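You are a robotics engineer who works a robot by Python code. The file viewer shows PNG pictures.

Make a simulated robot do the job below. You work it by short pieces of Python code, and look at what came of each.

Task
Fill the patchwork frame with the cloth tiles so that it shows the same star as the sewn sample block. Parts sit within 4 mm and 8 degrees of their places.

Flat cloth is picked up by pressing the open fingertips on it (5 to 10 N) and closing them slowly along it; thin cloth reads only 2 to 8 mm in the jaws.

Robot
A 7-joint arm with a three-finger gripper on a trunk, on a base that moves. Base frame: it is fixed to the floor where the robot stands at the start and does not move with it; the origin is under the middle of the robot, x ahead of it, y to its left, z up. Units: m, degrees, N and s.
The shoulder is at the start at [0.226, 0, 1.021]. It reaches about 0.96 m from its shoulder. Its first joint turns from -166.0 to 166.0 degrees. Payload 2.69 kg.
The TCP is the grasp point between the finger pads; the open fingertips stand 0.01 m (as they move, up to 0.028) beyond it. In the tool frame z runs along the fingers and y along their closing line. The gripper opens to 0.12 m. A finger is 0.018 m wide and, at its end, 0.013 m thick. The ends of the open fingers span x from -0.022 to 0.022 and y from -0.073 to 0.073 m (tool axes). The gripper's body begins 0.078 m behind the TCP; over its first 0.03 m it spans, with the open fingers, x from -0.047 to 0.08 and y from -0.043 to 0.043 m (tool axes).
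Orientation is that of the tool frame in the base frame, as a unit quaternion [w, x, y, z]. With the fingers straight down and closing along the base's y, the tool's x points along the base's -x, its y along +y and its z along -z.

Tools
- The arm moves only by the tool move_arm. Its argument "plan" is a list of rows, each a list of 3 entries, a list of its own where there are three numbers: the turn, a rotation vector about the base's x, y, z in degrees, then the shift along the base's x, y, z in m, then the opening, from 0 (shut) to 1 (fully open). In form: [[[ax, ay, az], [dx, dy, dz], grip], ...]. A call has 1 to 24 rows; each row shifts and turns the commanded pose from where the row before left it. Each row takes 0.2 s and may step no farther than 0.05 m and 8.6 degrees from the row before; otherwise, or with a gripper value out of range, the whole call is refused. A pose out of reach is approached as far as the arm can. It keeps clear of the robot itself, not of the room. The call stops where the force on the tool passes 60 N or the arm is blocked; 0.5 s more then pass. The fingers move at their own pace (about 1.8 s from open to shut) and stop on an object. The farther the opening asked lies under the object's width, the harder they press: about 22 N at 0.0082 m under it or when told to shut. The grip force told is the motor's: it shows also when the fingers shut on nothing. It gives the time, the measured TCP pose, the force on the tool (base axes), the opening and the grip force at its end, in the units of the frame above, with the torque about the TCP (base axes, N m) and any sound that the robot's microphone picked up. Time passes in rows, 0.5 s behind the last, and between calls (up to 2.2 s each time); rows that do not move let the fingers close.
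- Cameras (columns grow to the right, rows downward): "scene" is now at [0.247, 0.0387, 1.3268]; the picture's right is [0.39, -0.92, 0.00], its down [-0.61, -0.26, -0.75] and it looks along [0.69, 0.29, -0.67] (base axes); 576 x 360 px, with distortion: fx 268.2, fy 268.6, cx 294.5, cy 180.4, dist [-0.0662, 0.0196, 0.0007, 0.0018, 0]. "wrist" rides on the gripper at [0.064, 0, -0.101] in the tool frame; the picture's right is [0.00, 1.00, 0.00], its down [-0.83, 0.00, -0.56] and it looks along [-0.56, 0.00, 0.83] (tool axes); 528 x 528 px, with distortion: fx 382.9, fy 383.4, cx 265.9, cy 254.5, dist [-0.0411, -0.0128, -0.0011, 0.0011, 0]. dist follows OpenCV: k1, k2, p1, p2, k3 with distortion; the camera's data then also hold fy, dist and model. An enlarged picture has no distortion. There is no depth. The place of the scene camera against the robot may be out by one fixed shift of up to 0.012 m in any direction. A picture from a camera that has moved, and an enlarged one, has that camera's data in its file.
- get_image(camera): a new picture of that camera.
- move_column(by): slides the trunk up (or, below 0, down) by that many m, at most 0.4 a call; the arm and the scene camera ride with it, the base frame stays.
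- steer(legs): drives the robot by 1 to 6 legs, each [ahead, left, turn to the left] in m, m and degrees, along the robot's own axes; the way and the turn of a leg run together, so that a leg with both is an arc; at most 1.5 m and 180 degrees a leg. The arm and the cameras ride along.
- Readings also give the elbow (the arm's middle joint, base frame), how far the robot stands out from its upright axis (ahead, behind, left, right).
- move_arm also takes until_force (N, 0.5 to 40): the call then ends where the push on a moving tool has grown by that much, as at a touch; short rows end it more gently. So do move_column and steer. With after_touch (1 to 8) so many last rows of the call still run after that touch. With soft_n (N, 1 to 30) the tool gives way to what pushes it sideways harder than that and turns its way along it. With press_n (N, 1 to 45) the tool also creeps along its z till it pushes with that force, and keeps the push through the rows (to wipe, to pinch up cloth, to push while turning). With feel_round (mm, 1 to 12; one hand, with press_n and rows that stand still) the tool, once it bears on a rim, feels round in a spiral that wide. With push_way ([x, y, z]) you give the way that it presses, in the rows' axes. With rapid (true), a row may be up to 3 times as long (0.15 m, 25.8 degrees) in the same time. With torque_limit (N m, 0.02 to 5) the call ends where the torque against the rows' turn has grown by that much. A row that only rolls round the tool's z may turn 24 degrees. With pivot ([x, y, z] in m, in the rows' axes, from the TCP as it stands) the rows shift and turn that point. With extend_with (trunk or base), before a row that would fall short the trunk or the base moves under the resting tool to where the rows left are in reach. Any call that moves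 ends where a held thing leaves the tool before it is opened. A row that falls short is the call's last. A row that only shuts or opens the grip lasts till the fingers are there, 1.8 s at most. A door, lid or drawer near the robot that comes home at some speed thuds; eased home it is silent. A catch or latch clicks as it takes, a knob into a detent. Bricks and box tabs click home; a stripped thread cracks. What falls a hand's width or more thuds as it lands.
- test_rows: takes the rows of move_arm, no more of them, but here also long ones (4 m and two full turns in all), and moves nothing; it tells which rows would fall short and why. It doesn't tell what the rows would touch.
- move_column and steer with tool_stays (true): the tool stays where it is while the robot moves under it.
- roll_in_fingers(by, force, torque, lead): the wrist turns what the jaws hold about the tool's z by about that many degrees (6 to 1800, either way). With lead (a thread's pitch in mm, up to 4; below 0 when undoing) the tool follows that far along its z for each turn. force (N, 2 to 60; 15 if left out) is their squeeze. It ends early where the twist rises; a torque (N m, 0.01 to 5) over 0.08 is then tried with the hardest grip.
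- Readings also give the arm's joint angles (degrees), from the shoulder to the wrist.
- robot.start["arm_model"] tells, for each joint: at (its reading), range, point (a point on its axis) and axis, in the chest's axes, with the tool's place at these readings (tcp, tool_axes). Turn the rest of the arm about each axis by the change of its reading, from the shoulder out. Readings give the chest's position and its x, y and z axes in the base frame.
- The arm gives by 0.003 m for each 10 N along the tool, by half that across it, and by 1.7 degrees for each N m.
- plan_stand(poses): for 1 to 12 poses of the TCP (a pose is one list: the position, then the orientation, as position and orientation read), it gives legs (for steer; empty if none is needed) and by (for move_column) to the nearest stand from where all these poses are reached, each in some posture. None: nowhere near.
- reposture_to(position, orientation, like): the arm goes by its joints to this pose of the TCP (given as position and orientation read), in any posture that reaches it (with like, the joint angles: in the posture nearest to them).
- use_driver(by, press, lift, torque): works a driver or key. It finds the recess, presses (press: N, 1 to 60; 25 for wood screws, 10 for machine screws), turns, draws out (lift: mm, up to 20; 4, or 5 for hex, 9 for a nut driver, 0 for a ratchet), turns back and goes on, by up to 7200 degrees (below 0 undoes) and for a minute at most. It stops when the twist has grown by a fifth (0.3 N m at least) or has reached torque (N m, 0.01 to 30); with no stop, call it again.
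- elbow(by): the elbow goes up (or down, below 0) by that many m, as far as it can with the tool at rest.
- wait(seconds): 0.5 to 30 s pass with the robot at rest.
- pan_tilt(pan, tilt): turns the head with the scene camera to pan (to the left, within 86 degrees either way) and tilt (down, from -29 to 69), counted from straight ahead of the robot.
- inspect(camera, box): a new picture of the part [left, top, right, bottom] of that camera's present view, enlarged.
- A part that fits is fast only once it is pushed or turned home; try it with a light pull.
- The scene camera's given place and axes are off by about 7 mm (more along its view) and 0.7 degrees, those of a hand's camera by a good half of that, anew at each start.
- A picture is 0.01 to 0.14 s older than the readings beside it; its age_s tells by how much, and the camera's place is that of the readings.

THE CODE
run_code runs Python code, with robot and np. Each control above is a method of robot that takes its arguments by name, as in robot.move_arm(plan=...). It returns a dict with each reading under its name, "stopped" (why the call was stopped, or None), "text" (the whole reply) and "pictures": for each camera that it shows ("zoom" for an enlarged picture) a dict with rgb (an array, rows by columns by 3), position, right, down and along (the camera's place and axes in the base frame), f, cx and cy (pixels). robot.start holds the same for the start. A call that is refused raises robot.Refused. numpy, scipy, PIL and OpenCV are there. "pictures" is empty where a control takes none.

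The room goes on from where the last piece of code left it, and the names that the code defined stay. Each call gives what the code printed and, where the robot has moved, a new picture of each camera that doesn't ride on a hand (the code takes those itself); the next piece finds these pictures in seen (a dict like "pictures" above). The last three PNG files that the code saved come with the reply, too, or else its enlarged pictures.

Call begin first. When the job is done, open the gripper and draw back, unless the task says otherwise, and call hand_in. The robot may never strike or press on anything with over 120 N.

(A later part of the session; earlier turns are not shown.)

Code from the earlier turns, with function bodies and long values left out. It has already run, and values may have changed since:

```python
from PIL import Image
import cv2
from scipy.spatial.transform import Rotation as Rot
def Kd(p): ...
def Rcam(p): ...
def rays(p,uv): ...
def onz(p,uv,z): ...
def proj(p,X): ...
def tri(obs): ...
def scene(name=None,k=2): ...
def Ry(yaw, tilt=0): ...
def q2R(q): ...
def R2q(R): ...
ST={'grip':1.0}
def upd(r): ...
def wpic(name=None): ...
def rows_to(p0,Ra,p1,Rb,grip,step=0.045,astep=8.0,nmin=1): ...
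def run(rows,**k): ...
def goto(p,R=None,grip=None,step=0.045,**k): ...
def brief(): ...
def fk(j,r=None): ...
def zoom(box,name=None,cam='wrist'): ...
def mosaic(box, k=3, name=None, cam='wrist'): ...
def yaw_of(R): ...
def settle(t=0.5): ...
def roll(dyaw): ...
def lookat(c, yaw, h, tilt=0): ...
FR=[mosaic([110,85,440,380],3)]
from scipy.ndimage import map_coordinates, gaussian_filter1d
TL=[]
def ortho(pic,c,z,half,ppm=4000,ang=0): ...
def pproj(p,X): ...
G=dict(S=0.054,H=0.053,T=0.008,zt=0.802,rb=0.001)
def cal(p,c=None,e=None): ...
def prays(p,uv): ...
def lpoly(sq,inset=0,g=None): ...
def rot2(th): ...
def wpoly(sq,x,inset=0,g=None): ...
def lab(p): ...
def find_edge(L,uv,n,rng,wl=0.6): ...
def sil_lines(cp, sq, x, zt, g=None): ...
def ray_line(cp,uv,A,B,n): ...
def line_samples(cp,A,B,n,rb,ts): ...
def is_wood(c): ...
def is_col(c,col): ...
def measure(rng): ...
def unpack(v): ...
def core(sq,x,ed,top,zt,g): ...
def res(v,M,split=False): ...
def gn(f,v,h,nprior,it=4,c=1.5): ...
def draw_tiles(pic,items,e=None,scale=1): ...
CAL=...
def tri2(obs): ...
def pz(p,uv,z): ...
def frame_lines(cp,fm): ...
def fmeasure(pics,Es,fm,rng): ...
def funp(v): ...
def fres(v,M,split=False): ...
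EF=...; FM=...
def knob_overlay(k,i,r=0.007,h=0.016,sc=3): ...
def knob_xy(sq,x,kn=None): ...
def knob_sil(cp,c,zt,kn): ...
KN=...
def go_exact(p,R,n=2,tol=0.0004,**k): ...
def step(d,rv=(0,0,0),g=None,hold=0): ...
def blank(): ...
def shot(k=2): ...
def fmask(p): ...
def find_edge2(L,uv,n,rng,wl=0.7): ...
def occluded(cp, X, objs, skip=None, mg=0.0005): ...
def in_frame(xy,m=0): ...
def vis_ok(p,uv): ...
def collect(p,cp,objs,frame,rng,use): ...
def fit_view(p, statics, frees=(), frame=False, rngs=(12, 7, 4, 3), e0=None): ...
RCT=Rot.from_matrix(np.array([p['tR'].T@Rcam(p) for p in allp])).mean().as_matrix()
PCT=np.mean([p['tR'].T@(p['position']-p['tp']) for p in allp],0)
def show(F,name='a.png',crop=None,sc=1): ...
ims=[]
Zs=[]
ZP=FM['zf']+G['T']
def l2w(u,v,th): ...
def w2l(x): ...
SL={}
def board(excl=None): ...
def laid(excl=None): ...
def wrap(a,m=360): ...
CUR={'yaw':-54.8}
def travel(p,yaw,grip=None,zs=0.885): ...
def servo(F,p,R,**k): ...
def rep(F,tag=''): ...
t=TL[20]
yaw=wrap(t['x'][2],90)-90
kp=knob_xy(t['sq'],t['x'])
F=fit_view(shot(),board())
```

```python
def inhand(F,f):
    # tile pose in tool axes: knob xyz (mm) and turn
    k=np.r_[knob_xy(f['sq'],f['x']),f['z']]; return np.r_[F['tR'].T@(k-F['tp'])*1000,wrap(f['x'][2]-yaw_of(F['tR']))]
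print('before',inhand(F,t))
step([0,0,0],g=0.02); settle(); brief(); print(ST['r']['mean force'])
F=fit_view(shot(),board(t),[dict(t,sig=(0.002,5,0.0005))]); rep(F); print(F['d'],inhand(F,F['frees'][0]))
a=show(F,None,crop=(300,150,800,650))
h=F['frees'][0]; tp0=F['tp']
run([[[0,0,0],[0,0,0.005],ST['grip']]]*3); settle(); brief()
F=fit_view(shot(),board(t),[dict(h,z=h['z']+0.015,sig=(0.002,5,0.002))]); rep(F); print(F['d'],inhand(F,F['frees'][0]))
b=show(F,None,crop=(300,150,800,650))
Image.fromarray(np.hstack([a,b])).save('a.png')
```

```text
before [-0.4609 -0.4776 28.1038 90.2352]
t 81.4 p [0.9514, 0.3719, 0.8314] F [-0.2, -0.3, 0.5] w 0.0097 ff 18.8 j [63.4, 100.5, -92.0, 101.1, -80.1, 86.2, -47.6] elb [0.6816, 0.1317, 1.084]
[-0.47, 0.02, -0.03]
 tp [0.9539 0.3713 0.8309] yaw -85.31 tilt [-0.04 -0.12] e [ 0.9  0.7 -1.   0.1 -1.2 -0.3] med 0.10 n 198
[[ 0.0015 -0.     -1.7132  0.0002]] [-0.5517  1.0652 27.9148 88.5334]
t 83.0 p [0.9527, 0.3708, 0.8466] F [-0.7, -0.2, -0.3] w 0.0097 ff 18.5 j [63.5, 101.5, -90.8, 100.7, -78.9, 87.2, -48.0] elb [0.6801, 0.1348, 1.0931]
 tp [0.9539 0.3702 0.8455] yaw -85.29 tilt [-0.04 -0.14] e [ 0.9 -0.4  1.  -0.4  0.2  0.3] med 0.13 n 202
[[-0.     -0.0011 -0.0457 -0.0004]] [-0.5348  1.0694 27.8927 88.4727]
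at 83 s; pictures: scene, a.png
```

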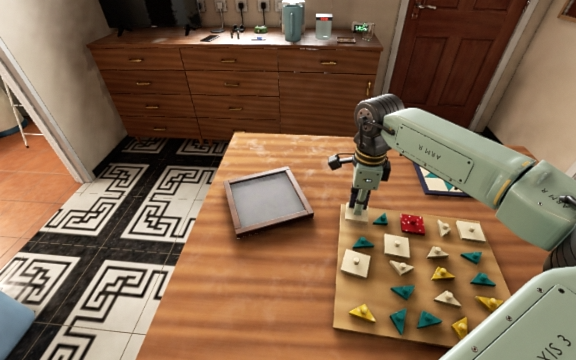

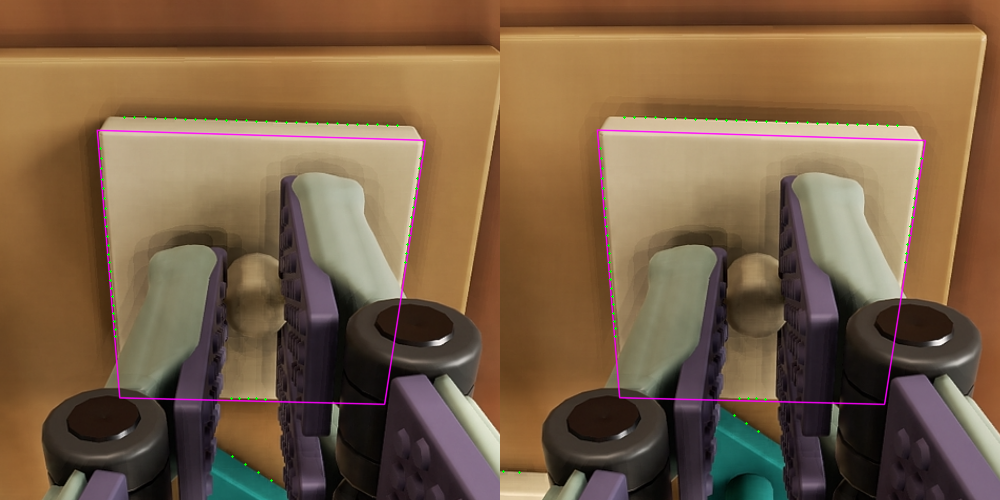

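```python
t['on']='hand'; IH=inhand(F,F['frees'][0])
def tool_for(t,x,z,IH):
    yaw=x[2]-IH[3]; yaw=CUR['yaw']+wrap(yaw-CUR['yaw'],90 if t['sq'] else 360); R=Ry(yaw)
    return np.r_[knob_xy(t['sq'],x),z]-R@IH[:3]/1000,yaw
def held_from(t,p,IH):
    base=cal(p); tR=Rcam(base)@Rot.from_rotvec(-CAL[3:6]).as_matrix()@RCT.T; tp=np.array(p['position'])-tR@PCT
    k=tp+tR@IH[:3]/1000; th=yaw_of(tR)+IH[3]; xy=k[:2]-(0 if t['sq'] else rot2(th)@[KN['o'],0])
    return dict(t,x=np.r_[xy,th],z=k[2],ride=True,sig=(0.0005,1.5,0.0002))
def look_held(t,goal,tag='',pr=True):
    p=shot(); F=fit_view(p,laid(t),[held_from(t,p,IH)],True); f=F['frees'][0]
    err=np.r_[(f['x'][:2]-goal[:2])@rot2(FM['x'][2])*1000,wrap(f['x'][2]-goal[2],90 if t['sq'] else 360),(f['z']-ZP)*1000]
    F['err']=err
    if pr: print(tag,'err u,v,th,z',err.round(2),'ih',(inhand(F,f)-IH).round(2),'tilt',np.degrees(F['tR'][:2,2]).round(2),'e',(F['e']*1000).round(1),'med %.2f n %d'%(F['med'],F['n']),'F',ST['r'].get('mean force'))
    return F
def nudge(F,goal,z,t,gain=1.0,level=True,**k):
    f=F['frees'][0]; dth=-wrap(f['x'][2]-goal[2],90 if t['sq'] else 360)*gain
    Rn=Ry(yaw_of(F['tR'])+dth) if level else Rot.from_euler('z',dth,degrees=True).as_matrix()@F['tR']
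    c=np.r_[f['x'][:2],f['z']]; loc=F['tR'].T@(c-F['tp']); cn=np.r_[c[:2]+gain*(goal[:2]-c[:2]),z]
    return servo(F,cn-Rn@loc,Rn,**k)
slot='FL'; goal=l2w(*SL[slot]['l'])
pp,yaw=tool_for(t,goal,ZP+0.016,IH); print(pp,yaw)
travel(pp,yaw); brief()
F=look_held(t,goal)
for z in (0.013,0.011,0.011,0.011):
    nudge(F,goal,ZP+z,t); F=look_held(t,goal)
show(F,sc=0.7);
```

```text
[0.9712 0.6945 0.8516] -53.232075413936926
t 87.1 p [0.9709, 0.6945, 0.8504] F [0.0, -0.3, -0.6] w 0.0097 ff 18.4 j [18.8, 100.1, -93.1, 76.2, -79.3, 89.5, -59.5] elb [0.8007, 0.3769, 1.0823]
 err u,v,th,z [ 1.23 -2.6  -0.21 13.5 ] ih [ 0.09  0.02 -0.08  0.08] tilt [-0.16  0.12] e [ 1.9  0.  -1.1  0.7  0.2 -0.7] med 0.11 n 180 F [-0.06, -0.3, -0.43]
 err u,v,th,z [-0.2   0.08 -0.24 12.97] ih [ 0.07  0.02 -0.07  0.06] tilt [-0.1   0.04] e [ 1.4 -0.2 -0.3 -0.4 -1.3 -0.2] med 0.09 n 189 F [-0.48, -0.17, 0.14]
 err u,v,th,z [ 0.79  0.31  0.16 11.96] ih [ 0.1   0.02 -0.09  0.1 ] tilt [-0.38  0.26] e [ 3.5 -0.2  0.3  3.3  4.3 -4.7] med 0.17 n 190 F [-0.03, 0.12, -0.14]
 err u,v,th,z [-0.09 -0.14  0.26 10.08] ih [ 0.    0.05 -0.08  0.02] tilt [ 0.47 -0.23] e [ 1.7  0.5 -0.8  1.1 -0.3 -0.9] med 0.12 n 178 F [0.41, 0.0, -0.41]
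 err u,v,th,z [ 0.68 -0.01 -0.37 12.44] ih [ 0.07  0.   -0.08  0.07] tilt [-0.26 -0.2 ] e [ 3.6 -0.8 -0.3  3.6  5.8 -3.6] med 0.11 n 201 F [0.2, -0.34, -0.17]
at 91 s; pictures: scene, a.png
```

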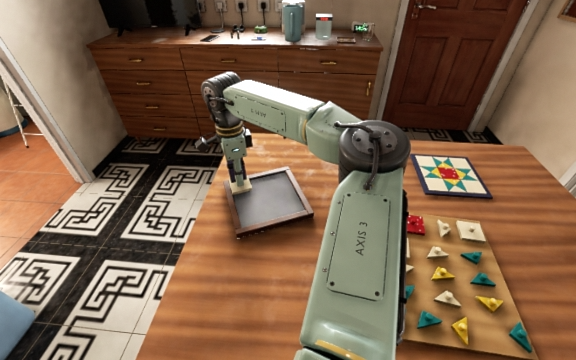

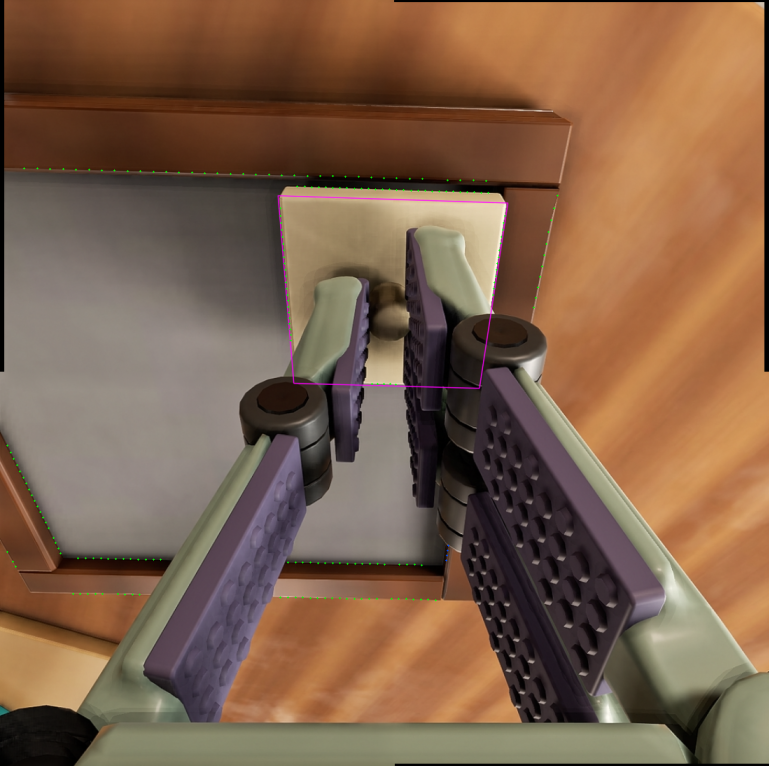

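```python
p=F['p']
for e0 in (None,F['e'],np.r_[0.002,0,0,0,0,0]):
    F2=fit_view(p,[],[held_from(t,p,IH)],True,rngs=(14,10,7,4,3,3),e0=e0); print(F2['e']*1000,w2l(F2['frees'][0]['x']),F2['frees'][0]['z'],F2['med'])
for (m,o) in zip(F2['M'],F2['o']): print(m[2],m[3],len(o),round(np.median(o),2),end=' | ')
print()
F=look_held(t,goal,'again')
Rf=rot2(FM['x'][2])
for d in ((-0.3,0,0),(-0.3,0,0),(-0.3,0,0),(0.3,0,0),(0.3,0,0),(0,0.3,0),(0,0.3,0),(0,-0.3,0),(0,-0.3,0),(0,0,-1),(0,0,-1)):
    step(np.r_[Rf@d[:2],d[2]]/1000); settle(); F=look_held(t,goal,str(d))
Image.fromarray(np.zeros((8,8,3),np.uint8)).save('a.png')
```

```text
[ 3.4746 -0.8914 -0.1814  4.1562  5.6449 -3.0667] [ 0.0573  0.0567 -0.341 ] 0.8203389478245418 0.11111873912437271
[ 3.572  -0.8486 -0.243   3.9175  5.8286 -3.524 ] [ 0.0574  0.0567 -0.3659] 0.8202830415637539 0.11780822311940453
[ 3.5489 -0.8714 -0.1541  4.2074  5.9224 -3.1869] [ 0.0574  0.0567 -0.3467] 0.8203522846382656 0.12338039585040733
0 True 13 0.04 | 1 False 28 0.03 | 2 True 22 0.03 | 3 True 5 0.04 | out 0 9 -0.69 | in 1 37 -0.21 | out 2 3 -0.32 | fl 2 19 0.13 | out 3 29 -0.06 | fl 3 24 -0.56 | 
again err u,v,th,z [ 0.72  0.01 -0.36 12.52] ih [ 0.07 -0.   -0.08  0.07] tilt [-0.27 -0.19] e [ 3.6 -0.8 -0.2  3.9  6.  -3.5] med 0.13 n 202 F [0.2, -0.34, -0.17]
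(-0.3, 0, 0) err u,v,th,z [ 0.37 -0.84 -0.35 12.52] ih [ 0.08  0.   -0.08  0.06] tilt [-0.29 -0.16] e [ 3.8 -0.5 -0.1  4.9  4.9 -3.3] med 0.11 n 201 F [0.24, -0.14, -0.14]
(-0.3, 0, 0) err u,v,th,z [-0.67 -0.6  -0.37 12.16] ih [ 0.08  0.01 -0.09  0.05] tilt [-0.24 -0.24] e [ 2.8 -0.   0.1  4.7  3.6 -2.9] med 0.12 n 201 F [-0.12, 0.17, -0.34]
(-0.3, 0, 0) err u,v,th,z [-0.48 -0.52 -0.39 12.36] ih [ 0.09  0.01 -0.09  0.04] tilt [-0.29 -0.19] e [ 3.1  0.   0.4  5.6  4.4 -3.2] med 0.13 n 196 F [-0.33, 0.27, -0.37]
(0.3, 0, 0) err u,v,th,z [-0.56 -0.56 -0.39 12.23] ih [ 0.08  0.01 -0.09  0.05] tilt [-0.27 -0.23] e [ 3.   0.   0.2  4.9  4.  -3.3] med 0.12 n 199 F [-0.25, -0.1, -0.61]
(0.3, 0, 0) err u,v,th,z [-0.64 -0.58 -0.39 12.15] ih [ 0.08  0.02 -0.09  0.04] tilt [-0.24 -0.24] e [ 2.8 -0.   0.1  4.8  3.6 -3.1] med 0.11 n 201 F [0.25, 0.19, -0.11]
(0, 0.3, 0) err u,v,th,z [-0.49 -0.56 -0.42 12.26] ih [ 0.09  0.02 -0.09  0.04] tilt [-0.28 -0.22] e [ 3.1  0.1  0.3  5.1  4.3 -3.5] med 0.11 n 204 F [0.16, -0.18, -0.54]
(0, 0.3, 0) err u,v,th,z [-0.17  1.59 -0.25 12.45] ih [ 0.07  0.02 -0.08  0.02] tilt [-0.11 -0.3 ] e [ 2.7  0.7  1.   3.9  1.1 -0.5] med 0.11 n 181 F [0.31, -0.14, -0.06]
(0, -0.3, 0) err u,v,th,z [-0.14  1.58 -0.27 12.5 ] ih [ 0.07  0.03 -0.08  0.01] tilt [-0.1  -0.29] e [ 2.7  0.7  1.   4.   1.1 -0.6] med 0.12 n 183 F [-0.29, 0.13, -0.09]
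(0, -0.3, 0) err u,v,th,z [-0.15  1.61 -0.26 12.48] ih [ 0.07  0.03 -0.08  0.01] tilt [-0.1 -0.3] e [ 2.7  0.7  1.   4.   1.1 -0.4] med 0.11 n 184 F [0.07, 0.2, -0.39]
(0, 0, -1) err u,v,th,z [-0.09  1.55 -0.27 11.92] ih [ 0.07  0.03 -0.08  0.01] tilt [-0.11 -0.31] e [ 2.7  0.7  0.9  3.8  1.2 -0.6] med 0.12 n 173 F [0.1, 0.24, -0.11]
(0, 0, -1) err u,v,th,z [-0.13  1.65 -0.26 10.97] ih [ 0.09  0.04 -0.08 -0.  ] tilt [-0.12 -0.26] e [2.1 0.5 0.2 2.4 0.9 0.5] med 0.11 n 176 F [-0.42, -0.07, 0.01]
at 101 s; pictures: scene, a.png
```

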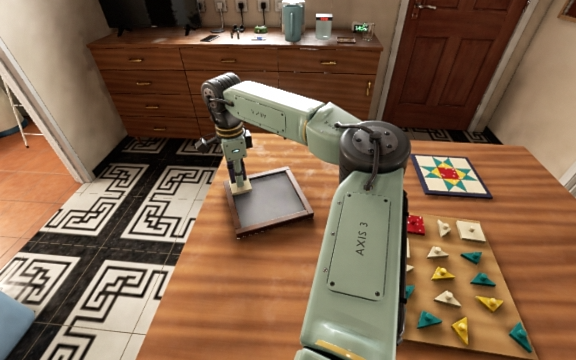

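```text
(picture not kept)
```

```python
def loop(d,off,dth=0,n=2):
    # back off by off, come in again to a pose shifted by d (frame axes, mm)
    o=np.r_[Rf@off[:2],off[2]]/1000; dd=np.r_[Rf@d[:2],d[2]]/1000; g=ST['grip']
    rows=[[[0,0,dth],(o+dd).tolist(),g],[[0,0,0],[0,0,0],g]]+[[[0,0,0],(-o/n).tolist(),g]]*n
    run(rows); settle()
for d in ((0,0,2),(0,0,0),(0,0,0),(0,-0.4,0),(0,-0.4,0),(0.4,0,0),(0.4,0,0)):
    loop(np.array(d,float),np.array([-5,-5,4.])); F=look_held(t,goal,str(d))
for d in ((0,0,0),(0,0,0),(0,0.4,0),(0,0.4,0),(-0.4,0,0),(-0.4,0,0)):
    loop(np.array(d,float),np.array([0,0,25.]),n=3); F=look_held(t,goal,'z'+str(d))
Image.fromarray(np.zeros((8,8,3),np.uint8)).save('a.png')
```

```text
(0, 0, 2) err u,v,th,z [-1.13 -0.69 -0.29 11.13] ih [ 0.08  0.04 -0.08 -0.01] tilt [-0.03 -0.37] e [ 2.3 -0.6 -1.2  2.4 -0.4 -1.1] med 0.10 n 187 F [0.29, 0.07, -0.14]
(0, 0, 0) err u,v,th,z [ 0.18 -0.13 -0.44 12.14] ih [ 0.11  0.04 -0.08 -0.01] tilt [-0.27 -0.22] e [ 3.6 -0.1  0.   5.   3.8 -3.8] med 0.15 n 202 F [-0.05, -0.41, -0.4]
(0, 0, 0) err u,v,th,z [ 0.39 -0.46 -0.44 12.91] ih [ 0.12  0.05 -0.08 -0.03] tilt [-0.27 -0.19] e [ 2.7 -1.1  0.2  3.2  4.3 -4.3] med 0.11 n 201 F [0.21, 0.08, 0.07]
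(0, -0.4, 0) err u,v,th,z [-0.01  0.34 -0.29 12.51] ih [ 0.1   0.06 -0.07 -0.03] tilt [-0.11 -0.28] e [ 2.4  0.1 -0.2  3.8  1.3 -0.7] med 0.14 n 189 F [-0.11, 0.21, -0.11]
(0, -0.4, 0) err u,v,th,z [-0.29 -0.68 -0.47 11.89] ih [ 0.13  0.06 -0.08 -0.04] tilt [-0.29 -0.21] e [ 3.6 -0.9 -0.4  5.   4.3 -3.8] med 0.14 n 198 F [-0.04, 0.18, -0.29]
(0.4, 0, 0) err u,v,th,z [ 1.19 -1.59 -0.46 12.3 ] ih [ 0.14  0.06 -0.07 -0.07] tilt [-0.3  -0.13] e [ 2.9  0.3 -0.8  5.   4.1 -3.7] med 0.13 n 195 F [-0.32, -0.01, -0.17]
(0.4, 0, 0) err u,v,th,z [ 1.63 -0.62 -0.49 12.29] ih [ 0.14  0.07 -0.07 -0.07] tilt [-0.27 -0.16] e [ 3.6 -0.5  0.1  3.9  2.7 -4.2] med 0.12 n 191 F [0.15, -0.01, -0.14]
z(0, 0, 0) err u,v,th,z [ 1.74 -0.65 -0.49 12.11] ih [ 0.15  0.07 -0.07 -0.08] tilt [-0.28 -0.18] e [ 3.6 -0.4  0.1  3.8  3.  -4.1] med 0.12 n 194 F [0.16, -0.19, -0.45]
z(0, 0, 0) err u,v,th,z [ 1.53  0.52 -0.51 11.04] ih [ 0.18  0.1  -0.06 -0.09] tilt [-0.28  0.09] e [ 2.9 -0.4 -1.3  2.6  2.4 -3.9] med 0.12 n 189 F [0.46, -0.37, -0.26]
z(0, 0.4, 0) err u,v,th,z [ 1.8   0.43 -0.53 12.64] ih [ 0.19  0.1  -0.07 -0.08] tilt [-0.34  0.12] e [ 3.6 -1.2  0.7  2.6  3.9 -5.3] med 0.17 n 188 F [-0.13, 0.16, -0.32]
z(0, 0.4, 0) err u,v,th,z [-0.15  0.15 -0.39 12.75] ih [ 0.17  0.12 -0.07 -0.1 ] tilt [-0.14  0.05] e [ 1.5 -0.7 -1.7  1.8  1.2 -2.1] med 0.10 n 189 F [0.25, -0.09, -0.5]
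z(-0.4, 0, 0) err u,v,th,z [ 1.64  3.13 -0.36 13.91] ih [ 0.19  0.12 -0.07 -0.11] tilt [-0.21  0.1 ] e [ 1.7  0.5  0.3  2.8  3.  -0.6] med 0.14 n 170 F [-0.26, 0.1, -0.33]
z(-0.4, 0, 0) err u,v,th,z [-0.81  0.14 -0.4  11.71] ih [ 0.17  0.13 -0.07 -0.13] tilt [-0.14  0.05] e [ 2.3  0.3 -1.1  1.1  0.  -1. ] med 0.09 n 190 F [-0.1, 0.3, 0.01]
at 124 s; pictures: scene, a.png
```

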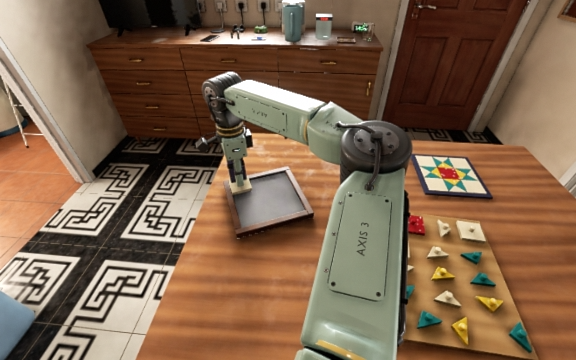

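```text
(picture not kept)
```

```python
def creep(d,dth=0,rate=0.1,hold=0,**k):
    d=np.array(d,float); n=int(max(1,np.ceil(np.abs(d).max()/rate),np.ceil(abs(dth)/0.1))); g=ST['grip']
    dd=np.r_[Rf@d[:2],d[2]]/1000
    return run([[[0,0,dth/n],(dd/n).tolist(),g]]*n+[[[0,0,0],[0,0,0],g]]*hold,**k)
def lk(tag):
    F=look_held(t,goal,pr=False); print(tag,F['err'].round(2),'tilt',np.degrees(F['tR'][:2,2]).round(2),'read',((ST['p'][:2]-goal[:2])@Rf*1000).round(1),ST['p'][2],ST['r']['joint angles']); return F
F=lk('start')
settle(3); F=lk('wait')
for d in [(0,-0.5,0)]*5+[(0,0.5,0)]*5+[(0.5,0,0)]*3+[(-0.5,0,0)]*4:
    creep(d); F=lk(str(d))
Image.fromarray(np.zeros((8,8,3),np.uint8)).save('a.png')
```

```text
start [-0.81  0.14 -0.39 11.69] tilt [-0.15  0.05] read [-3.5  2.3] 0.8486 [18.9, 100.1, -93.2, 76.9, -79.3, 89.3, -59.0]
wait [-0.79  0.14 -0.42 11.74] tilt [-0.14  0.05] read [-3.5  2.2] 0.8486 [18.9, 100.1, -93.2, 76.9, -79.3, 89.3, -59.0]
(0, -0.5, 0) [-0.78  0.15 -0.43 11.74] tilt [-0.14  0.05] read [-3.5  2.3] 0.8486 [18.9, 100.1, -93.2, 76.9, -79.3, 89.3, -59.0]
(0, -0.5, 0) [ 0.35 -1.09 -0.54 11.84] tilt [-0.27  0.09] read [-2.1  1.9] 0.8481 [18.9, 100.1, -93.2, 76.7, -79.3, 89.3, -59.2]
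(0, -0.5, 0) [ 0.39 -1.94 -0.59 12.46] tilt [-0.36  0.25] read [-3.   0.9] 0.8492 [19.0, 100.1, -93.2, 76.8, -79.3, 89.3, -59.2]
(0, -0.5, 0) [ 0.11 -2.87 -0.63 13.13] tilt [-0.39  0.17] read [-3.1  0.3] 0.8495 [19.1, 100.2, -93.2, 76.8, -79.3, 89.3, -59.3]
(0, -0.5, 0) [ 0.96 -3.22 -0.62 11.69] tilt [-0.36  0.12] read [-2. -1.] 0.8482 [19.0, 100.0, -93.2, 76.5, -79.3, 89.3, -59.4]
(0, 0.5, 0) [ 0.95 -3.23 -0.62 11.68] tilt [-0.34  0.11] read [-2. -1.] 0.8483 [19.0, 100.0, -93.2, 76.6, -79.3, 89.3, -59.4]
(0, 0.5, 0) [ 0.9  -1.82 -0.61 12.39] tilt [-0.4   0.21] read [-0.7  1. ] 0.8489 [18.9, 100.1, -93.2, 76.6, -79.3, 89.3, -59.3]
(0, 0.5, 0) [ 0.54 -1.05 -0.64 13.23] tilt [-0.39  0.22] read [-3.6  1.9] 0.8493 [18.9, 100.1, -93.2, 76.8, -79.3, 89.3, -59.2]
(0, 0.5, 0) [ 0.94 -0.16 -0.65 13.19] tilt [-0.43  0.22] read [-1.7  2.4] 0.8488 [18.8, 100.1, -93.2, 76.7, -79.3, 89.3, -59.1]
(0, 0.5, 0) [-3.74 -0.09 -0.54 11.93] tilt [-0.16  0.03] read [-2.9  4.1] 0.8488 [18.9, 100.1, -93.2, 76.9, -79.3, 89.3, -59.0]
(0.5, 0, 0) [ 1.61  1.76 -0.52 13.08] tilt [-0.24  0.15] read [-2.2  2.1] 0.8481 [18.6, 100.1, -93.2, 76.5, -79.3, 89.3, -59.1]
(0.5, 0, 0) [ 2.68  0.11 -0.71 12.65] tilt [-0.41  0.19] read [0.1 1.9] 0.8483 [18.5, 100.1, -93.2, 76.2, -79.3, 89.4, -59.3]
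(0.5, 0, 0) [ 2.53  1.58 -0.57 13.41] tilt [-0.24  0.08] read [-1.   2.7] 0.8495 [18.5, 100.1, -93.2, 76.2, -79.3, 89.4, -59.2]
(-0.5, 0, 0) [ 0.82  0.7  -0.57 11.96] tilt [-0.16  0.04] read [-1.6  2.8] 0.8477 [18.6, 100.1, -93.2, 76.5, -79.3, 89.3, -59.1]
(-0.5, 0, 0) [ 0.79  0.67 -0.57 11.91] tilt [-0.15  0.04] read [-1.6  2.8] 0.8477 [18.6, 100.1, -93.2, 76.5, -79.3, 89.3, -59.1]
(-0.5, 0, 0) [ 0.8   1.58 -0.55 12.36] tilt [-0.23  0.11] read [-2.5  2. ] 0.8479 [18.8, 100.1, -93.2, 76.8, -79.3, 89.3, -59.0]
(-0.5, 0, 0) [-0.33 -0.07 -0.75 13.09] tilt [-0.39  0.2 ] read [-3.2  3.7] 0.848 [19.0, 100.2, -93.1, 77.0, -79.2, 89.3, -58.9]
at 146 s; pictures: scene, a.png
```

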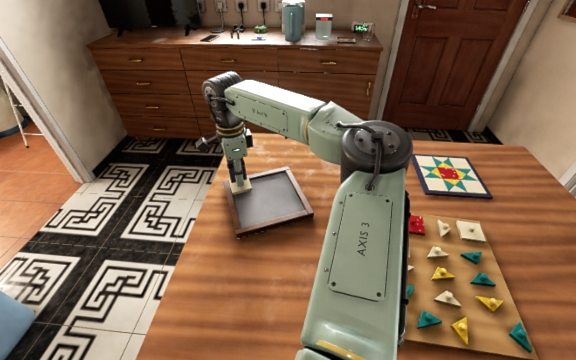

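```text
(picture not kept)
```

```python
def tm(a,b,c,r=45,s=40):
    A=cv2.cvtColor(a,cv2.COLOR_RGB2GRAY).astype(np.float32);B=cv2.cvtColor(b,cv2.COLOR_RGB2GRAY).astype(np.float32)
    A-=cv2.GaussianBlur(A,(0,0),6);B-=cv2.GaussianBlur(B,(0,0),6)
    T=A[c[1]-r:c[1]+r,c[0]-r:c[0]+r]; S=B[c[1]-r-s:c[1]+r+s,c[0]-r-s:c[0]+r+s]
    m=cv2.matchTemplate(S,T,cv2.TM_CCOEFF_NORMED); j,i=np.unravel_index(m.argmax(),m.shape)
    f=lambda a,b,c:0.5*(a-c)/(a-2*b+c)
    return np.array([i-s+f(*m[j,i-1:i+2]),j-s+f(*m[j-1:j+2,i])])
F0=lk('ref'); LOG=[F0]
for d in [(0,-0.5,0)]*3+[(0,0.5,0)]*3+[(0.5,0,0)]*3+[(-0.5,0,0)]*3:
    creep(d); F=lk(str(d)); LOG.append(F); s=tm(F0['p']['rgb'],F['p']['rgb'],(790,225))
    print('    template du,dv',(np.array([-s[0],s[1]])*0.175).round(2),'fit',(F['err'][:2]-F0['err'][:2]).round(2),'t',ST['r']['time_s'])
Image.fromarray(np.zeros((8,8,3),np.uint8)).save('a.png')
```

```text
ref [-0.31  1.18 -0.56 13.48] tilt [-0.21  0.13] read [-3.2  3.7] 0.848 [19.0, 100.2, -93.1, 77.0, -79.2, 89.3, -58.9]
(0, -0.5, 0) [-0.52 -0.76 -0.76 12.94] tilt [-0.41  0.18] read [-2.9  1.9] 0.8495 [19.1, 100.2, -93.2, 77.1, -79.3, 89.3, -59.0]
    template du,dv [-0.46 -0.67] fit [-0.21 -1.94] t 147.6
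(0, -0.5, 0) [ 0.24 -1.06 -0.75 12.86] tilt [-0.39  0.22] read [-2.3  1.1] 0.8495 [19.0, 100.1, -93.2, 76.8, -79.3, 89.3, -59.1]
    template du,dv [ 0.34 -0.92] fit [ 0.55 -2.23] t 148.7
(0, -0.5, 0) [-0.05 -2.04 -0.76 12.83] tilt [-0.39  0.21] read [-3.7 -0.1] 0.8482 [19.1, 100.1, -93.2, 76.9, -79.3, 89.3, -59.2]
    template du,dv [-0.18 -1.9 ] fit [ 0.26 -3.22] t 150.1
(0, 0.5, 0) [ 0.36 -1.08 -0.77 12.74] tilt [-0.41  0.21] read [-3.4  1.5] 0.8494 [19.0, 100.1, -93.2, 76.8, -79.3, 89.3, -59.1]
    template du,dv [ 0.33 -0.92] fit [ 0.67 -2.26] t 151.2
(0, 0.5, 0) [-0.61  0.57 -0.62 12.86] tilt [-0.2   0.11] read [-2.6  1. ] 0.8477 [19.1, 100.1, -93.2, 77.1, -79.3, 89.3, -58.9]
    template du,dv [-0.57 -0.43] fit [-0.3  -0.61] t 152.4
(0, 0.5, 0) [-0.29  0.23 -0.74 12.7 ] tilt [-0.39  0.23] read [-2.7  2.2] 0.8493 [19.0, 100.1, -93.2, 77.0, -79.3, 89.3, -58.9]
    template du,dv [-0.01  0.35] fit [ 0.02 -0.95] t 153.5
(0.5, 0, 0) [-0.21  0.2  -0.78 12.67] tilt [-0.41  0.22] read [-2.7  2.2] 0.8493 [19.0, 100.1, -93.2, 77.0, -79.3, 89.3, -58.9]
    template du,dv [-0.    0.34] fit [ 0.1  -0.98] t 154.6
(0.5, 0, 0) [ 0.1   0.59 -0.65 11.55] tilt [-0.14  0.01] read [-2.6  3.9] 0.8488 [18.7, 100.1, -93.2, 76.7, -79.3, 89.3, -59.0]
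    template du,dv [1.33 0.9 ] fit [ 0.41 -0.59] t 155.7
(0.5, 0, 0) [ 0.14  0.58 -0.67 11.57] tilt [-0.15  0.01] read [-2.6  3.9] 0.8488 [18.7, 100.1, -93.2, 76.7, -79.3, 89.3, -59.0]
    template du,dv [1.34 0.9 ] fit [ 0.45 -0.59] t 156.8
(-0.5, 0, 0) [ 0.16  1.82 -0.53 11.93] tilt [ 0.02 -0.07] read [-2.6  3.9] 0.8488 [18.7, 100.1, -93.2, 76.7, -79.3, 89.3, -59.0]
    template du,dv [1.34 0.9 ] fit [0.47 0.64] t 157.9
(-0.5, 0, 0) [-0.1   0.19 -0.67 11.42] tilt [-0.15  0.02] read [-2.8  3.4] 0.8486 [18.8, 100.1, -93.2, 76.7, -79.3, 89.3, -59.0]
    template du,dv [1.02 0.52] fit [ 0.21 -0.99] t 159.0
(-0.5, 0, 0) [-0.08  1.97 -0.63 12.8 ] tilt [-0.22  0.16] read [-3.3  3.6] 0.8487 [18.9, 100.1, -93.2, 77.0, -79.3, 89.2, -58.9]
    template du,dv [0.17 0.88] fit [0.23 0.79] t 160.1
at 160 s; pictures: scene, a.png
```

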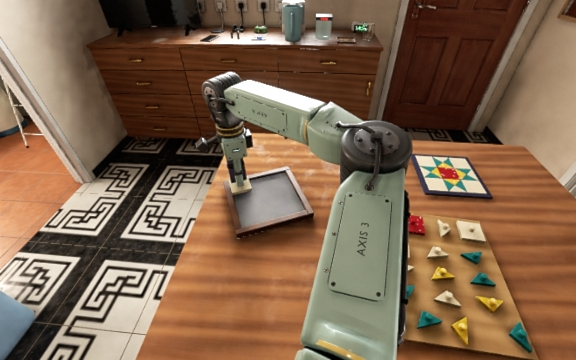

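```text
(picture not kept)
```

```python
import matplotlib; matplotlib.use('Agg'); import matplotlib.pyplot as plt
def strips(F,half=24,sc=4):
    p=F['p'];cp=F['cp'];rows=[]
    for kind,side,vis,A,B,n,rb in frame_lines(cp,FM):
        if not vis: continue
        X,uv,nn=line_samples(cp,A,B,n,rb,np.linspace(0.02,0.98,160))
        s=np.arange(-half,half,1/sc); P=(uv[:,None,:]+s[None,:,None]*nn[:,None,:]).astype(np.float32)
        im=cv2.remap(p['rgb'],P[...,0],P[...,1],cv2.INTER_CUBIC); im[::8,half*sc]=(0,255,0)
        cv2.putText(im,kind+str(side),(2,14),0,0.5,(255,255,0)); rows.append(im)
    while len(rows)<8: rows.append(np.zeros_like(rows[0]))
    return np.hstack(rows[:8])
Image.fromarray(np.vstack([strips(LOG[9],18),strips(LOG[10],18),strips(LOG[1],18)])).save('a.png')
```

```text
Traceback (most recent call last):
  File "code34", line 1, in <module>
    import matplotlib; matplotlib.use('Agg'); import matplotlib.pyplot as plt
    ^^^^^^^^^^^^^^^^^
ModuleNotFoundError: No module named 'matplotlib'
at 160 s; pictures: none, as the robot has not moved
```

```python
def strips(F,half=24,sc=4):
    p=F['p'];cp=F['cp'];rows=[]
    for kind,side,vis,A,B,n,rb in frame_lines(cp,FM):
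        if not vis: continue
        X,uv,nn=line_samples(cp,A,B,n,rb,np.linspace(0.02,0.98,160))
        s=np.arange(-half,half,1/sc); P=(uv[:,None,:]+s[None,:,None]*nn[:,None,:]).astype(np.float32)
        im=cv2.remap(p['rgb'],P[...,0],P[...,1],cv2.INTER_CUBIC); im[::8,half*sc]=(0,255,0)
        cv2.putText(im,kind+str(side),(2,14),0,0.5,(255,255,0)); rows.append(im)
    while len(rows)<8: rows.append(np.zeros_like(rows[0]))
    return np.hstack(rows[:7])
Image.fromarray(np.vstack([strips(LOG[9],18),strips(LOG[10],18),strips(LOG[1],18)])).save('a.png')
Image.fromarray(cv2.resize(LOG[9]['p']['rgb'][120:420,560:860],None,fx=3,fy=3,interpolation=cv2.INTER_CUBIC)).save('b.png')
```

```text
at 160 s; pictures: a.png, b.png
```

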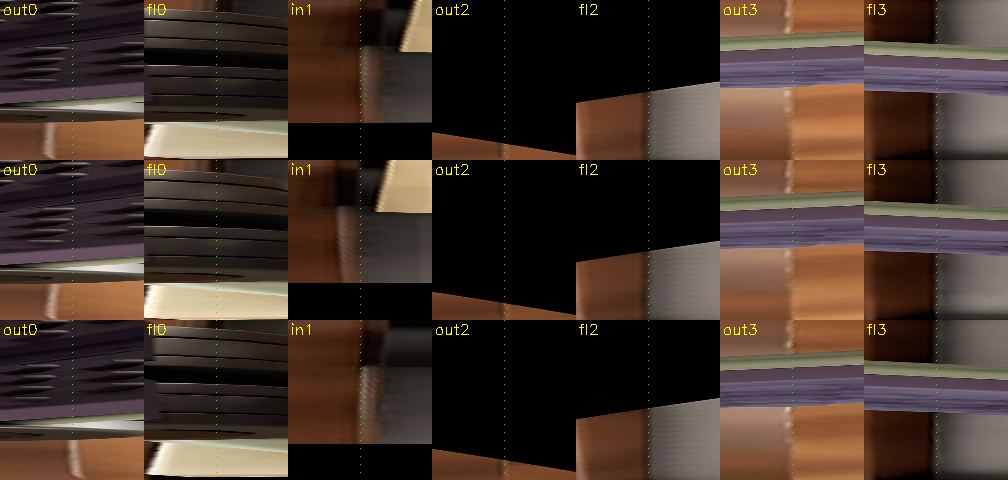

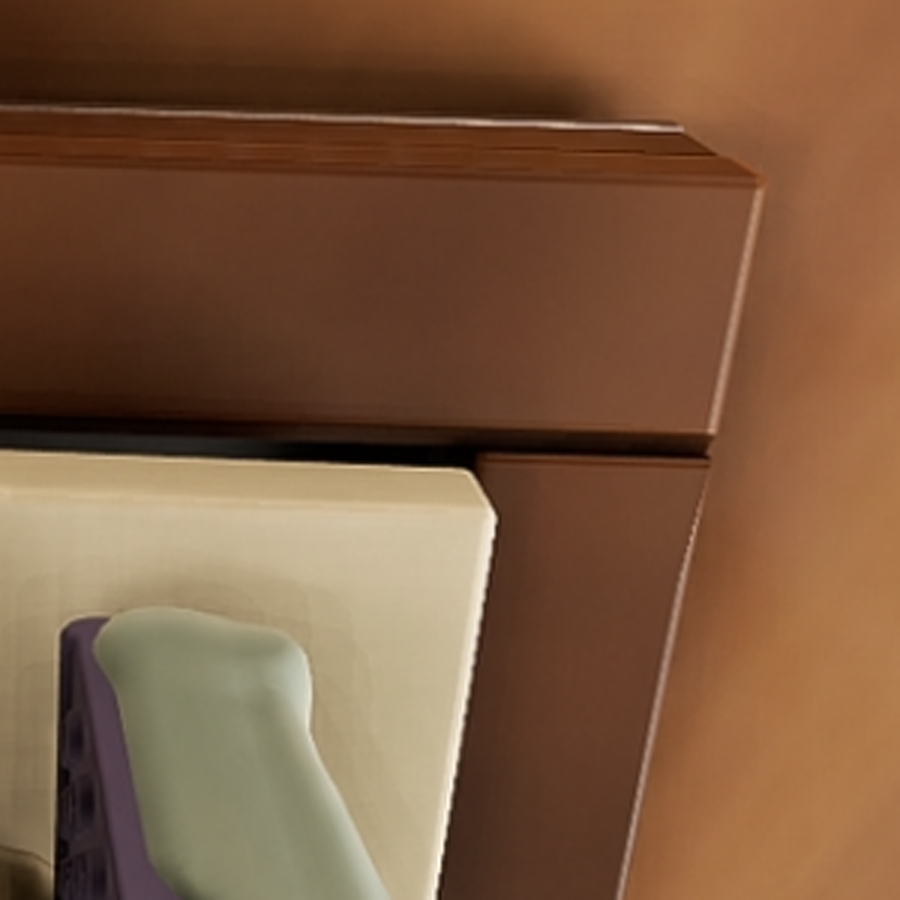

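```python
def chans(p):
    if 'ch' not in p:
        f=cv2.GaussianBlur(p['rgb'].astype(np.float32),(0,0),0.7); L=lab(p)
        p['ch']=dict(red=(f[...,0]-f[...,2])/(f[...,0]+f[...,2]+25),b=L[...,2],L=L[...,0])
    return p['ch']
def rim_edge(p,kind,uv,n,rng):
    C=chans(p); s=np.arange(-rng-6,rng+6.01,0.5); P=uv[:,None,:]+s[None,:,None]*n[:,None,:]; tt=np.c_[-n[:,1],n[:,0]]
    def pr(ch): return sum(map_coordinates(ch,[(P+o*tt[:,None,:])[...,1],(P+o*tt[:,None,:])[...,0]],order=1,mode='nearest') for o in (-4,-2,0,2,4))/5
    if kind=='out':
        y=pr(C['b']); m=gaussian_filter1d(y,1.6,axis=1,order=1)*2; thr=1.0; mm=m.copy()
    else:
        y=pr(C['red']); m=-gaussian_filter1d(y,1.6,axis=1,order=1)*2; thr=0.025
        ahead=np.roll(y,-7,1); mm=m*np.where(ahead<0.13,1,0.0)
    mm=mm*np.exp(-0.5*(s/(rng*1.5))**2); mm[:,:12]=0; mm[:,-12:]=0
    i=mm.argmax(1).clip(12,len(s)-13); k=np.arange(len(i))
    a,b,c=m[k,i-1],m[k,i],m[k,i+1]; off=s[i]+0.5*np.clip(0.5*(a-c)/np.minimum(a-2*b+c,-1e-9),-1,1)
    ok=(b>=a)&(b>=c)&(b>thr)&(mm[k,i]>0)
    if kind=='out': ok&=(y[k,i+10]-y[k,i-8]>3)&(y[k,i-8]>0)
    else: ok&=(y[k,i+10]>-0.03)
    return uv+off[:,None]*n,ok
def fmeasure(pics,Es,fm,rng):
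    M=[]
    for k,b in enumerate(pics):
        cp=cal(b,CAL,Es[k]); H_,W_=b['rgb'].shape[:2]
        for i,(kind,side,vis,A,B,n,rb) in enumerate(frame_lines(cp,fm)):
            if not vis: continue
            X,uv,nn=line_samples(cp,A,B,n,rb,np.linspace(0.05,0.95,30))
            q,ok=rim_edge(b,kind,uv,nn,rng); ok&=(uv[:,0]>100)&(uv[:,1]>20)&(uv[:,0]<W_-130)&(uv[:,1]<H_-20)
            if ok.sum()>5: M.append((k,i,q[ok]))
    return M
def funp(v): return dict(x=v[:3],a=v[3],b=v[4],zr=v[5],zf=v[6],rb=0.0013),v[7:].reshape(-1,6)
for rng in (10,6,4,3):
    M=fmeasure(FR,EF,FM,rng)
    v0=np.r_[FM['x'],FM['a'],FM['b'],FM['zr'],FM['zf'],EF.ravel()]
    v,f=gn(lambda v:fres(v,M),v0,np.r_[1e-6,1e-6,1e-3,[1e-6]*(4+EF.size)],EF.size,it=2)
    FM,EF=funp(v)
print(FM,np.median(abs(f))*0.3); print(EF*1000)
for (k,i,q),o in zip(M,fres(v,M,True)): print(k,['out','in','fl'][i%3],i//3,len(q),round(np.median(o)*0.3,2),end=' | ')
print()
def collect(p,cp,objs,frame,rng,use):
    M=[]; L=lab(p)
    for t in use:
        if (np.r_[t['x'][:2],t['z']]-cp['position'])@cp['along']<0.06 or np.linalg.norm(t['x'][:2]-cp['position'][:2])>0.24: continue
        for e,(A,B,n,top) in enumerate(sil_lines(cp,t['sq'],t['x'],t['z'])):
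            X,uv,nn=line_samples(cp,A,B,n,G['rb'],np.linspace(0.04,0.96,28 if t.get('free') else 16))
            ok=vis_ok(p,uv)
            if ok.sum()<2: continue
            ok&=~occluded(cp,X,objs,t)
            if ok.sum()<2: continue
            q,s,ci,co=find_edge2(L,uv[ok],nn[ok],rng); g=(s>1.5)&is_col(ci,t['col'])
            if g.sum()>=2: M.append(('t',t,e,top,q[g]))
    if frame:
        for kind,side,vis,A,B,n,rb in frame_lines(cp,FM):
            if not vis: continue
            X,uv,nn=line_samples(cp,A,B,n,rb,np.linspace(-0.06,1.06,64) if kind=='out' else np.linspace(0.02,0.98,56))
            ok=vis_ok(p,uv)&((X-cp['position'])@cp['along']>0.05)
            if ok.sum()<3: continue
            ok&=~occluded(cp,X,objs,mg=0.0015 if kind=='fl' else 0.0005)
            if kind!='out':
                X2=X+n*0.003; X2[:,2]=FM['zf']; ok&=~occluded(cp,X2,objs,mg=0.0015)
            if ok.sum()<3: continue
            q,g=rim_edge(p,kind,uv[ok],nn[ok],rng)
            if g.sum()>=3: M.append(('f',(A,B,n,rb),kind,side,q[g]))
    return M
ZP=FM['zf']+G['T']; goal=l2w(*SL[slot]['l']); Rf=rot2(FM['x'][2])
RN=(20,14,9,6,4,3)
e0=None
for Fq in LOG:
    p=Fq['p']; F2=fit_view(p,[],[held_from(t,p,IH)],True,rngs=RN); f=F2['frees'][0]
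    er=np.r_[(w2l(f['x'])-SL[slot]['l'])[:2]*1000,wrap(f['x'][2]-goal[2],90),(f['z']-ZP)*1000]
    if e0 is None: e0=er
    s=tm(F0['p']['rgb'],p['rgb'],(790,225))
    print(er.round(2),(er-e0)[:2].round(2),(np.array([-s[0],s[1]])*0.175).round(2),(F2['e']*1000).round(1),[(m[2]+str(m[3]),len(o),round(float(np.median(o))*0.25,2)) for m,o in zip(F2['M'],F2['o']) if m[0]=='f'])
```

```text
{'x': array([ 0.9578,  0.6157, 35.2705]), 'a': np.float64(0.0849612064388339), 'b': np.float64(0.10063324070765968), 'zr': np.float64(0.8070134525809963), 'zf': np.float64(0.7994188287037632), 'rb': 0.0013} 0.047253035645627425
[[-0.879  -0.4491  0.3347 -0.322   0.7734  0.442 ]
 [-0.2988  0.6968 -0.3291 -0.3673  0.7862 -0.2656]
 [ 0.8607 -0.2047 -0.0982  0.4673 -0.3599  0.2605]
 [ 0.3171 -0.043   0.0926  1.6388  1.7507  0.4304]]
0 out 0 30 -0.01 | 0 fl 0 20 -0.01 | 0 fl 1 29 -0.0 | 0 in 2 30 -0.0 | 0 out 3 22 -0.06 | 0 fl 3 25 -0.06 | 1 out 0 27 -0.06 | 1 fl 0 13 -0.33 | 1 out 1 8 0.29 | 1 fl 1 30 0.07 | 1 in 2 28 -0.04 | 1 out 3 24 -0.05 | 1 fl 3 29 -0.02 | 2 out 0 28 0.02 | 2 fl 0 27 0.03 | 2 in 1 29 -0.04 | 2 out 3 22 0.02 | 2 fl 3 29 -0.02 | 3 in 0 29 0.08 | 3 in 1 25 -0.07 | 3 out 2 6 0.3 | 3 fl 2 27 0.15 | 3 out 3 30 0.08 | 3 fl 3 29 -0.01 | 
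[-1.12  0.66 -0.47 12.23] [0. 0.] [ 0. -0.] [ 0.  -0.7  0.3  0.5 -0.5  1.9] [('out0', 12, 0.01), ('fl0', 4, 0.07), ('in1', 22, -0.01), ('out2', 5, 0.28), ('fl2', 23, 0.03), ('out3', 44, -0.03), ('fl3', 34, -0.05)]
[-1.34 -0.07 -0.5  11.99] [-0.23 -0.73] [-0.46 -0.67] [-0.6 -1.  -0.1  0.4 -0.4  2.4] [('out0', 11, 0.02), ('fl0', 4, 0.06), ('in1', 22, -0.01), ('out2', 6, 0.36), ('fl2', 22, 0.04), ('out3', 42, -0.04), ('fl3', 35, -0.04)]
[-0.51 -0.31 -0.47 12.03] [ 0.61 -0.97] [ 0.34 -0.92] [-0.  -0.3 -0.6  1.3 -1.4  2.3] [('out0', 12, 0.01), ('fl0', 4, 0.03), ('in1', 23, -0.01), ('out2', 6, 0.27), ('fl2', 21, 0.03), ('out3', 42, -0.03), ('fl3', 34, -0.04)]
[-0.68 -1.52 -0.6  11.7 ] [ 0.44 -2.18] [-0.18 -1.9 ] [-0.1 -0.2 -1.  -0.3 -0.2  1.4] [('out0', 11, 0.04), ('fl0', 4, 0.2), ('in1', 39, 0.02), ('out2', 5, 0.39), ('fl2', 18, 0.03), ('out3', 43, -0.03), ('fl3', 36, -0.04)]
[-0.45 -0.35 -0.5  11.86] [ 0.66 -1.01] [ 0.33 -0.92] [-0.2 -0.3 -0.6  1.8 -2.   1.6] [('out0', 12, 0.02), ('fl0', 3, 0.07), ('in1', 22, -0.01), ('out2', 6, 0.29), ('fl2', 22, 0.03), ('out3', 43, -0.04), ('fl3', 36, -0.04)]
[-1.41  0.08 -0.51 11.65] [-0.29 -0.58] [-0.57 -0.43] [ 0.5 -0.6 -0.7  2.2 -0.8  2. ] [('out0', 12, 0.01), ('fl0', 4, 0.06), ('in1', 21, -0.02), ('out2', 5, 0.34), ('fl2', 22, 0.04), ('out3', 43, -0.04), ('fl3', 35, -0.06)]
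[-1.01  0.92 -0.51 11.76] [0.1  0.26] [-0.01  0.35] [-0.1  0.2 -0.5  1.2 -0.5  1.9] [('out0', 13, 0.02), ('fl0', 4, 0.03), ('in1', 20, -0.0), ('out2', 5, 0.32), ('fl2', 21, 0.03), ('out3', 43, -0.03), ('fl3', 34, -0.05)]
[-1.04  0.94 -0.49 11.83] [0.07 0.29] [-0.    0.34] [-0.2  0.1 -0.4  1.5 -0.5  2.2] [('out0', 12, 0.01), ('fl0', 4, 0.03), ('in1', 22, -0.0), ('out2', 8, 0.27), ('fl2', 23, 0.04), ('out3', 42, -0.02), ('fl3', 33, -0.05)]
[ 0.25  1.5  -0.52 11.65] [1.37 0.85] [1.33 0.9 ] [ 0.3  0.3  0.7  2.5 -0.9  0.7] [('out0', 11, -0.01), ('fl0', 5, -0.0), ('in1', 23, -0.01), ('out2', 8, 0.29), ('fl2', 22, 0.05), ('out3', 41, -0.03), ('fl3', 33, -0.03)]
[ 0.29  1.48 -0.54 11.64] [1.4  0.82] [1.34 0.9 ] [ 0.3  0.3  0.6  2.2 -0.9  0.4] [('out0', 12, -0.0), ('fl0', 5, 0.02), ('in1', 20, -0.02), ('out2', 5, 0.3), ('fl2', 22, 0.03), ('out3', 43, -0.03), ('fl3', 33, -0.04)]
[ 0.3   1.51 -0.54 11.66] [1.41 0.85] [1.34 0.9 ] [ 0.3  0.3  0.6  2.3 -0.8  0.5] [('out0', 13, 0.01), ('fl0', 5, 0.04), ('in1', 23, -0.02), ('out2', 5, 0.25), ('fl2', 22, 0.04), ('out3', 42, -0.02), ('fl3', 32, -0.02)]
[ 0.09  1.07 -0.55 11.47] [1.21 0.41] [1.02 0.52] [ 0.3  0.3  0.6  2.1 -1.   0.5] [('out0', 12, -0.01), ('fl0', 5, 0.02), ('in1', 23, -0.01), ('out2', 5, 0.32), ('fl2', 21, 0.04), ('out3', 42, -0.03), ('fl3', 36, -0.04)]
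[-0.91  1.53 -0.5  11.63] [0.2  0.88] [0.17 0.88] [ 0.6 -0.7 -0.5  1.7 -1.8  1.2] [('out0', 11, -0.0), ('fl0', 5, 0.0), ('in1', 21, -0.01), ('out2', 9, 0.24), ('fl2', 23, 0.05), ('out3', 43, -0.03), ('fl3', 33, -0.04)]
at 160 s; pictures: none, as the robot has not moved
```

```python
def layout():
    a=FM['a'];S=G['S'];H=G['H']
    g=(2*a-S-2*H)/(4+2*2**.5); g2=(2*a-2*S-H)/(4+2**.5); cc=S/2+g+H/2+g/2**.5; cs=a-g2-S/2
    for n,(i,j) in dict(FR=(1,-1),FL=(1,1),NL=(-1,1),NR=(-1,-1)).items(): SL[n]['l']=np.array([i*cs,j*cs,0])
    for n,d in dict(F=0,L=90,N=180,R=270).items():
        for m,dd in dict(y=0,c=180,t1=90,t2=270).items():
            SL[n+m]['l']=np.r_[rot2(d)@[cc,0]-rot2(d+dd)@[g/2**.5+H/3,0],(d+dd)%360]
    print('gaps',g,g2,cc,cs)
layout(); goal=l2w(*SL[slot]['l'])
def look_held(t,goal,tag='',pr=True):
    p=shot(); F=fit_view(p,laid(t),[held_from(t,p,IH)],True,rngs=RN); f=F['frees'][0]
    err=np.r_[(f['x'][:2]-goal[:2])@rot2(FM['x'][2])*1000,wrap(f['x'][2]-goal[2],90 if t['sq'] else 360),(f['z']-ZP)*1000]
    F['err']=err
    if pr: print(tag,'err',err.round(2),'ih',(inhand(F,f)-IH).round(2),'tilt',np.degrees(F['tR'][:2,2]).round(2),'e',(F['e'][:3]*1000).round(1),'med %.2f n %d'%(F['med'],F['n']),'F',ST['r'].get('mean force'))
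    return F
def shift(d,dth=0,rate=0.5,**k):
    r=creep(d,dth,rate,**k); settle(); return r
F=look_held(t,goal)
for i in range(5):
    e=F['err']
    if abs(e[:2]).max()<0.3 and abs(e[2])<0.35 and abs(e[3]-9)<1: break
    shift([-e[0],-e[1],9-e[3]],-e[2]); F=look_held(t,goal)
```

```text
gaps 0.0008743079113736131 0.0009397269501762838 0.05629033621424426 0.05640201349900299
 err [-0.63  1.78 -0.52 11.61] ih [ 0.29  0.23 -0.06 -0.4 ] tilt [-0.11  0.12] e [ 0.7 -0.7 -0.5] med 0.12 n 209 F None
 err [-0.27 -0.6  -0.08  9.47] ih [ 0.29  0.23 -0.06 -0.4 ] tilt [-0.12  0.05] e [ 0.3 -0.1 -0.1] med 0.10 n 204 F [0.26, -0.21, -0.07]
 err [-0.28 -0.57 -0.11  8.37] ih [ 0.3   0.24 -0.08 -0.42] tilt [-0.11  0.04] e [ 0.7 -1.4  0.2] med 0.11 n 199 F [-0.15, 0.35, -0.31]
 err [ 0.09  0.36 -0.09  9.38] ih [ 0.3   0.24 -0.07 -0.41] tilt [-0.12  0.05] e [0.9 0.1 0.5] med 0.10 n 195 F [0.09, -0.04, 0.28]
 err [0.04 0.45 0.42 8.29] ih [ 0.3   0.24 -0.07 -0.42] tilt [-0.12  0.06] e [ 0.   0.1 -0.4] med 0.11 n 190 F [0.14, 0.13, -0.04]
 err [-0.21 -0.59 -0.12 10.15] ih [ 0.3   0.24 -0.06 -0.43] tilt [-0.11  0.03] e [ 0.1 -0.6  0.7] med 0.13 n 200 F [-0.28, 0.21, -0.03]
at 167 s; pictures: scene, 730_zoom.png, 731_zoom.png, 732_zoom.png
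```

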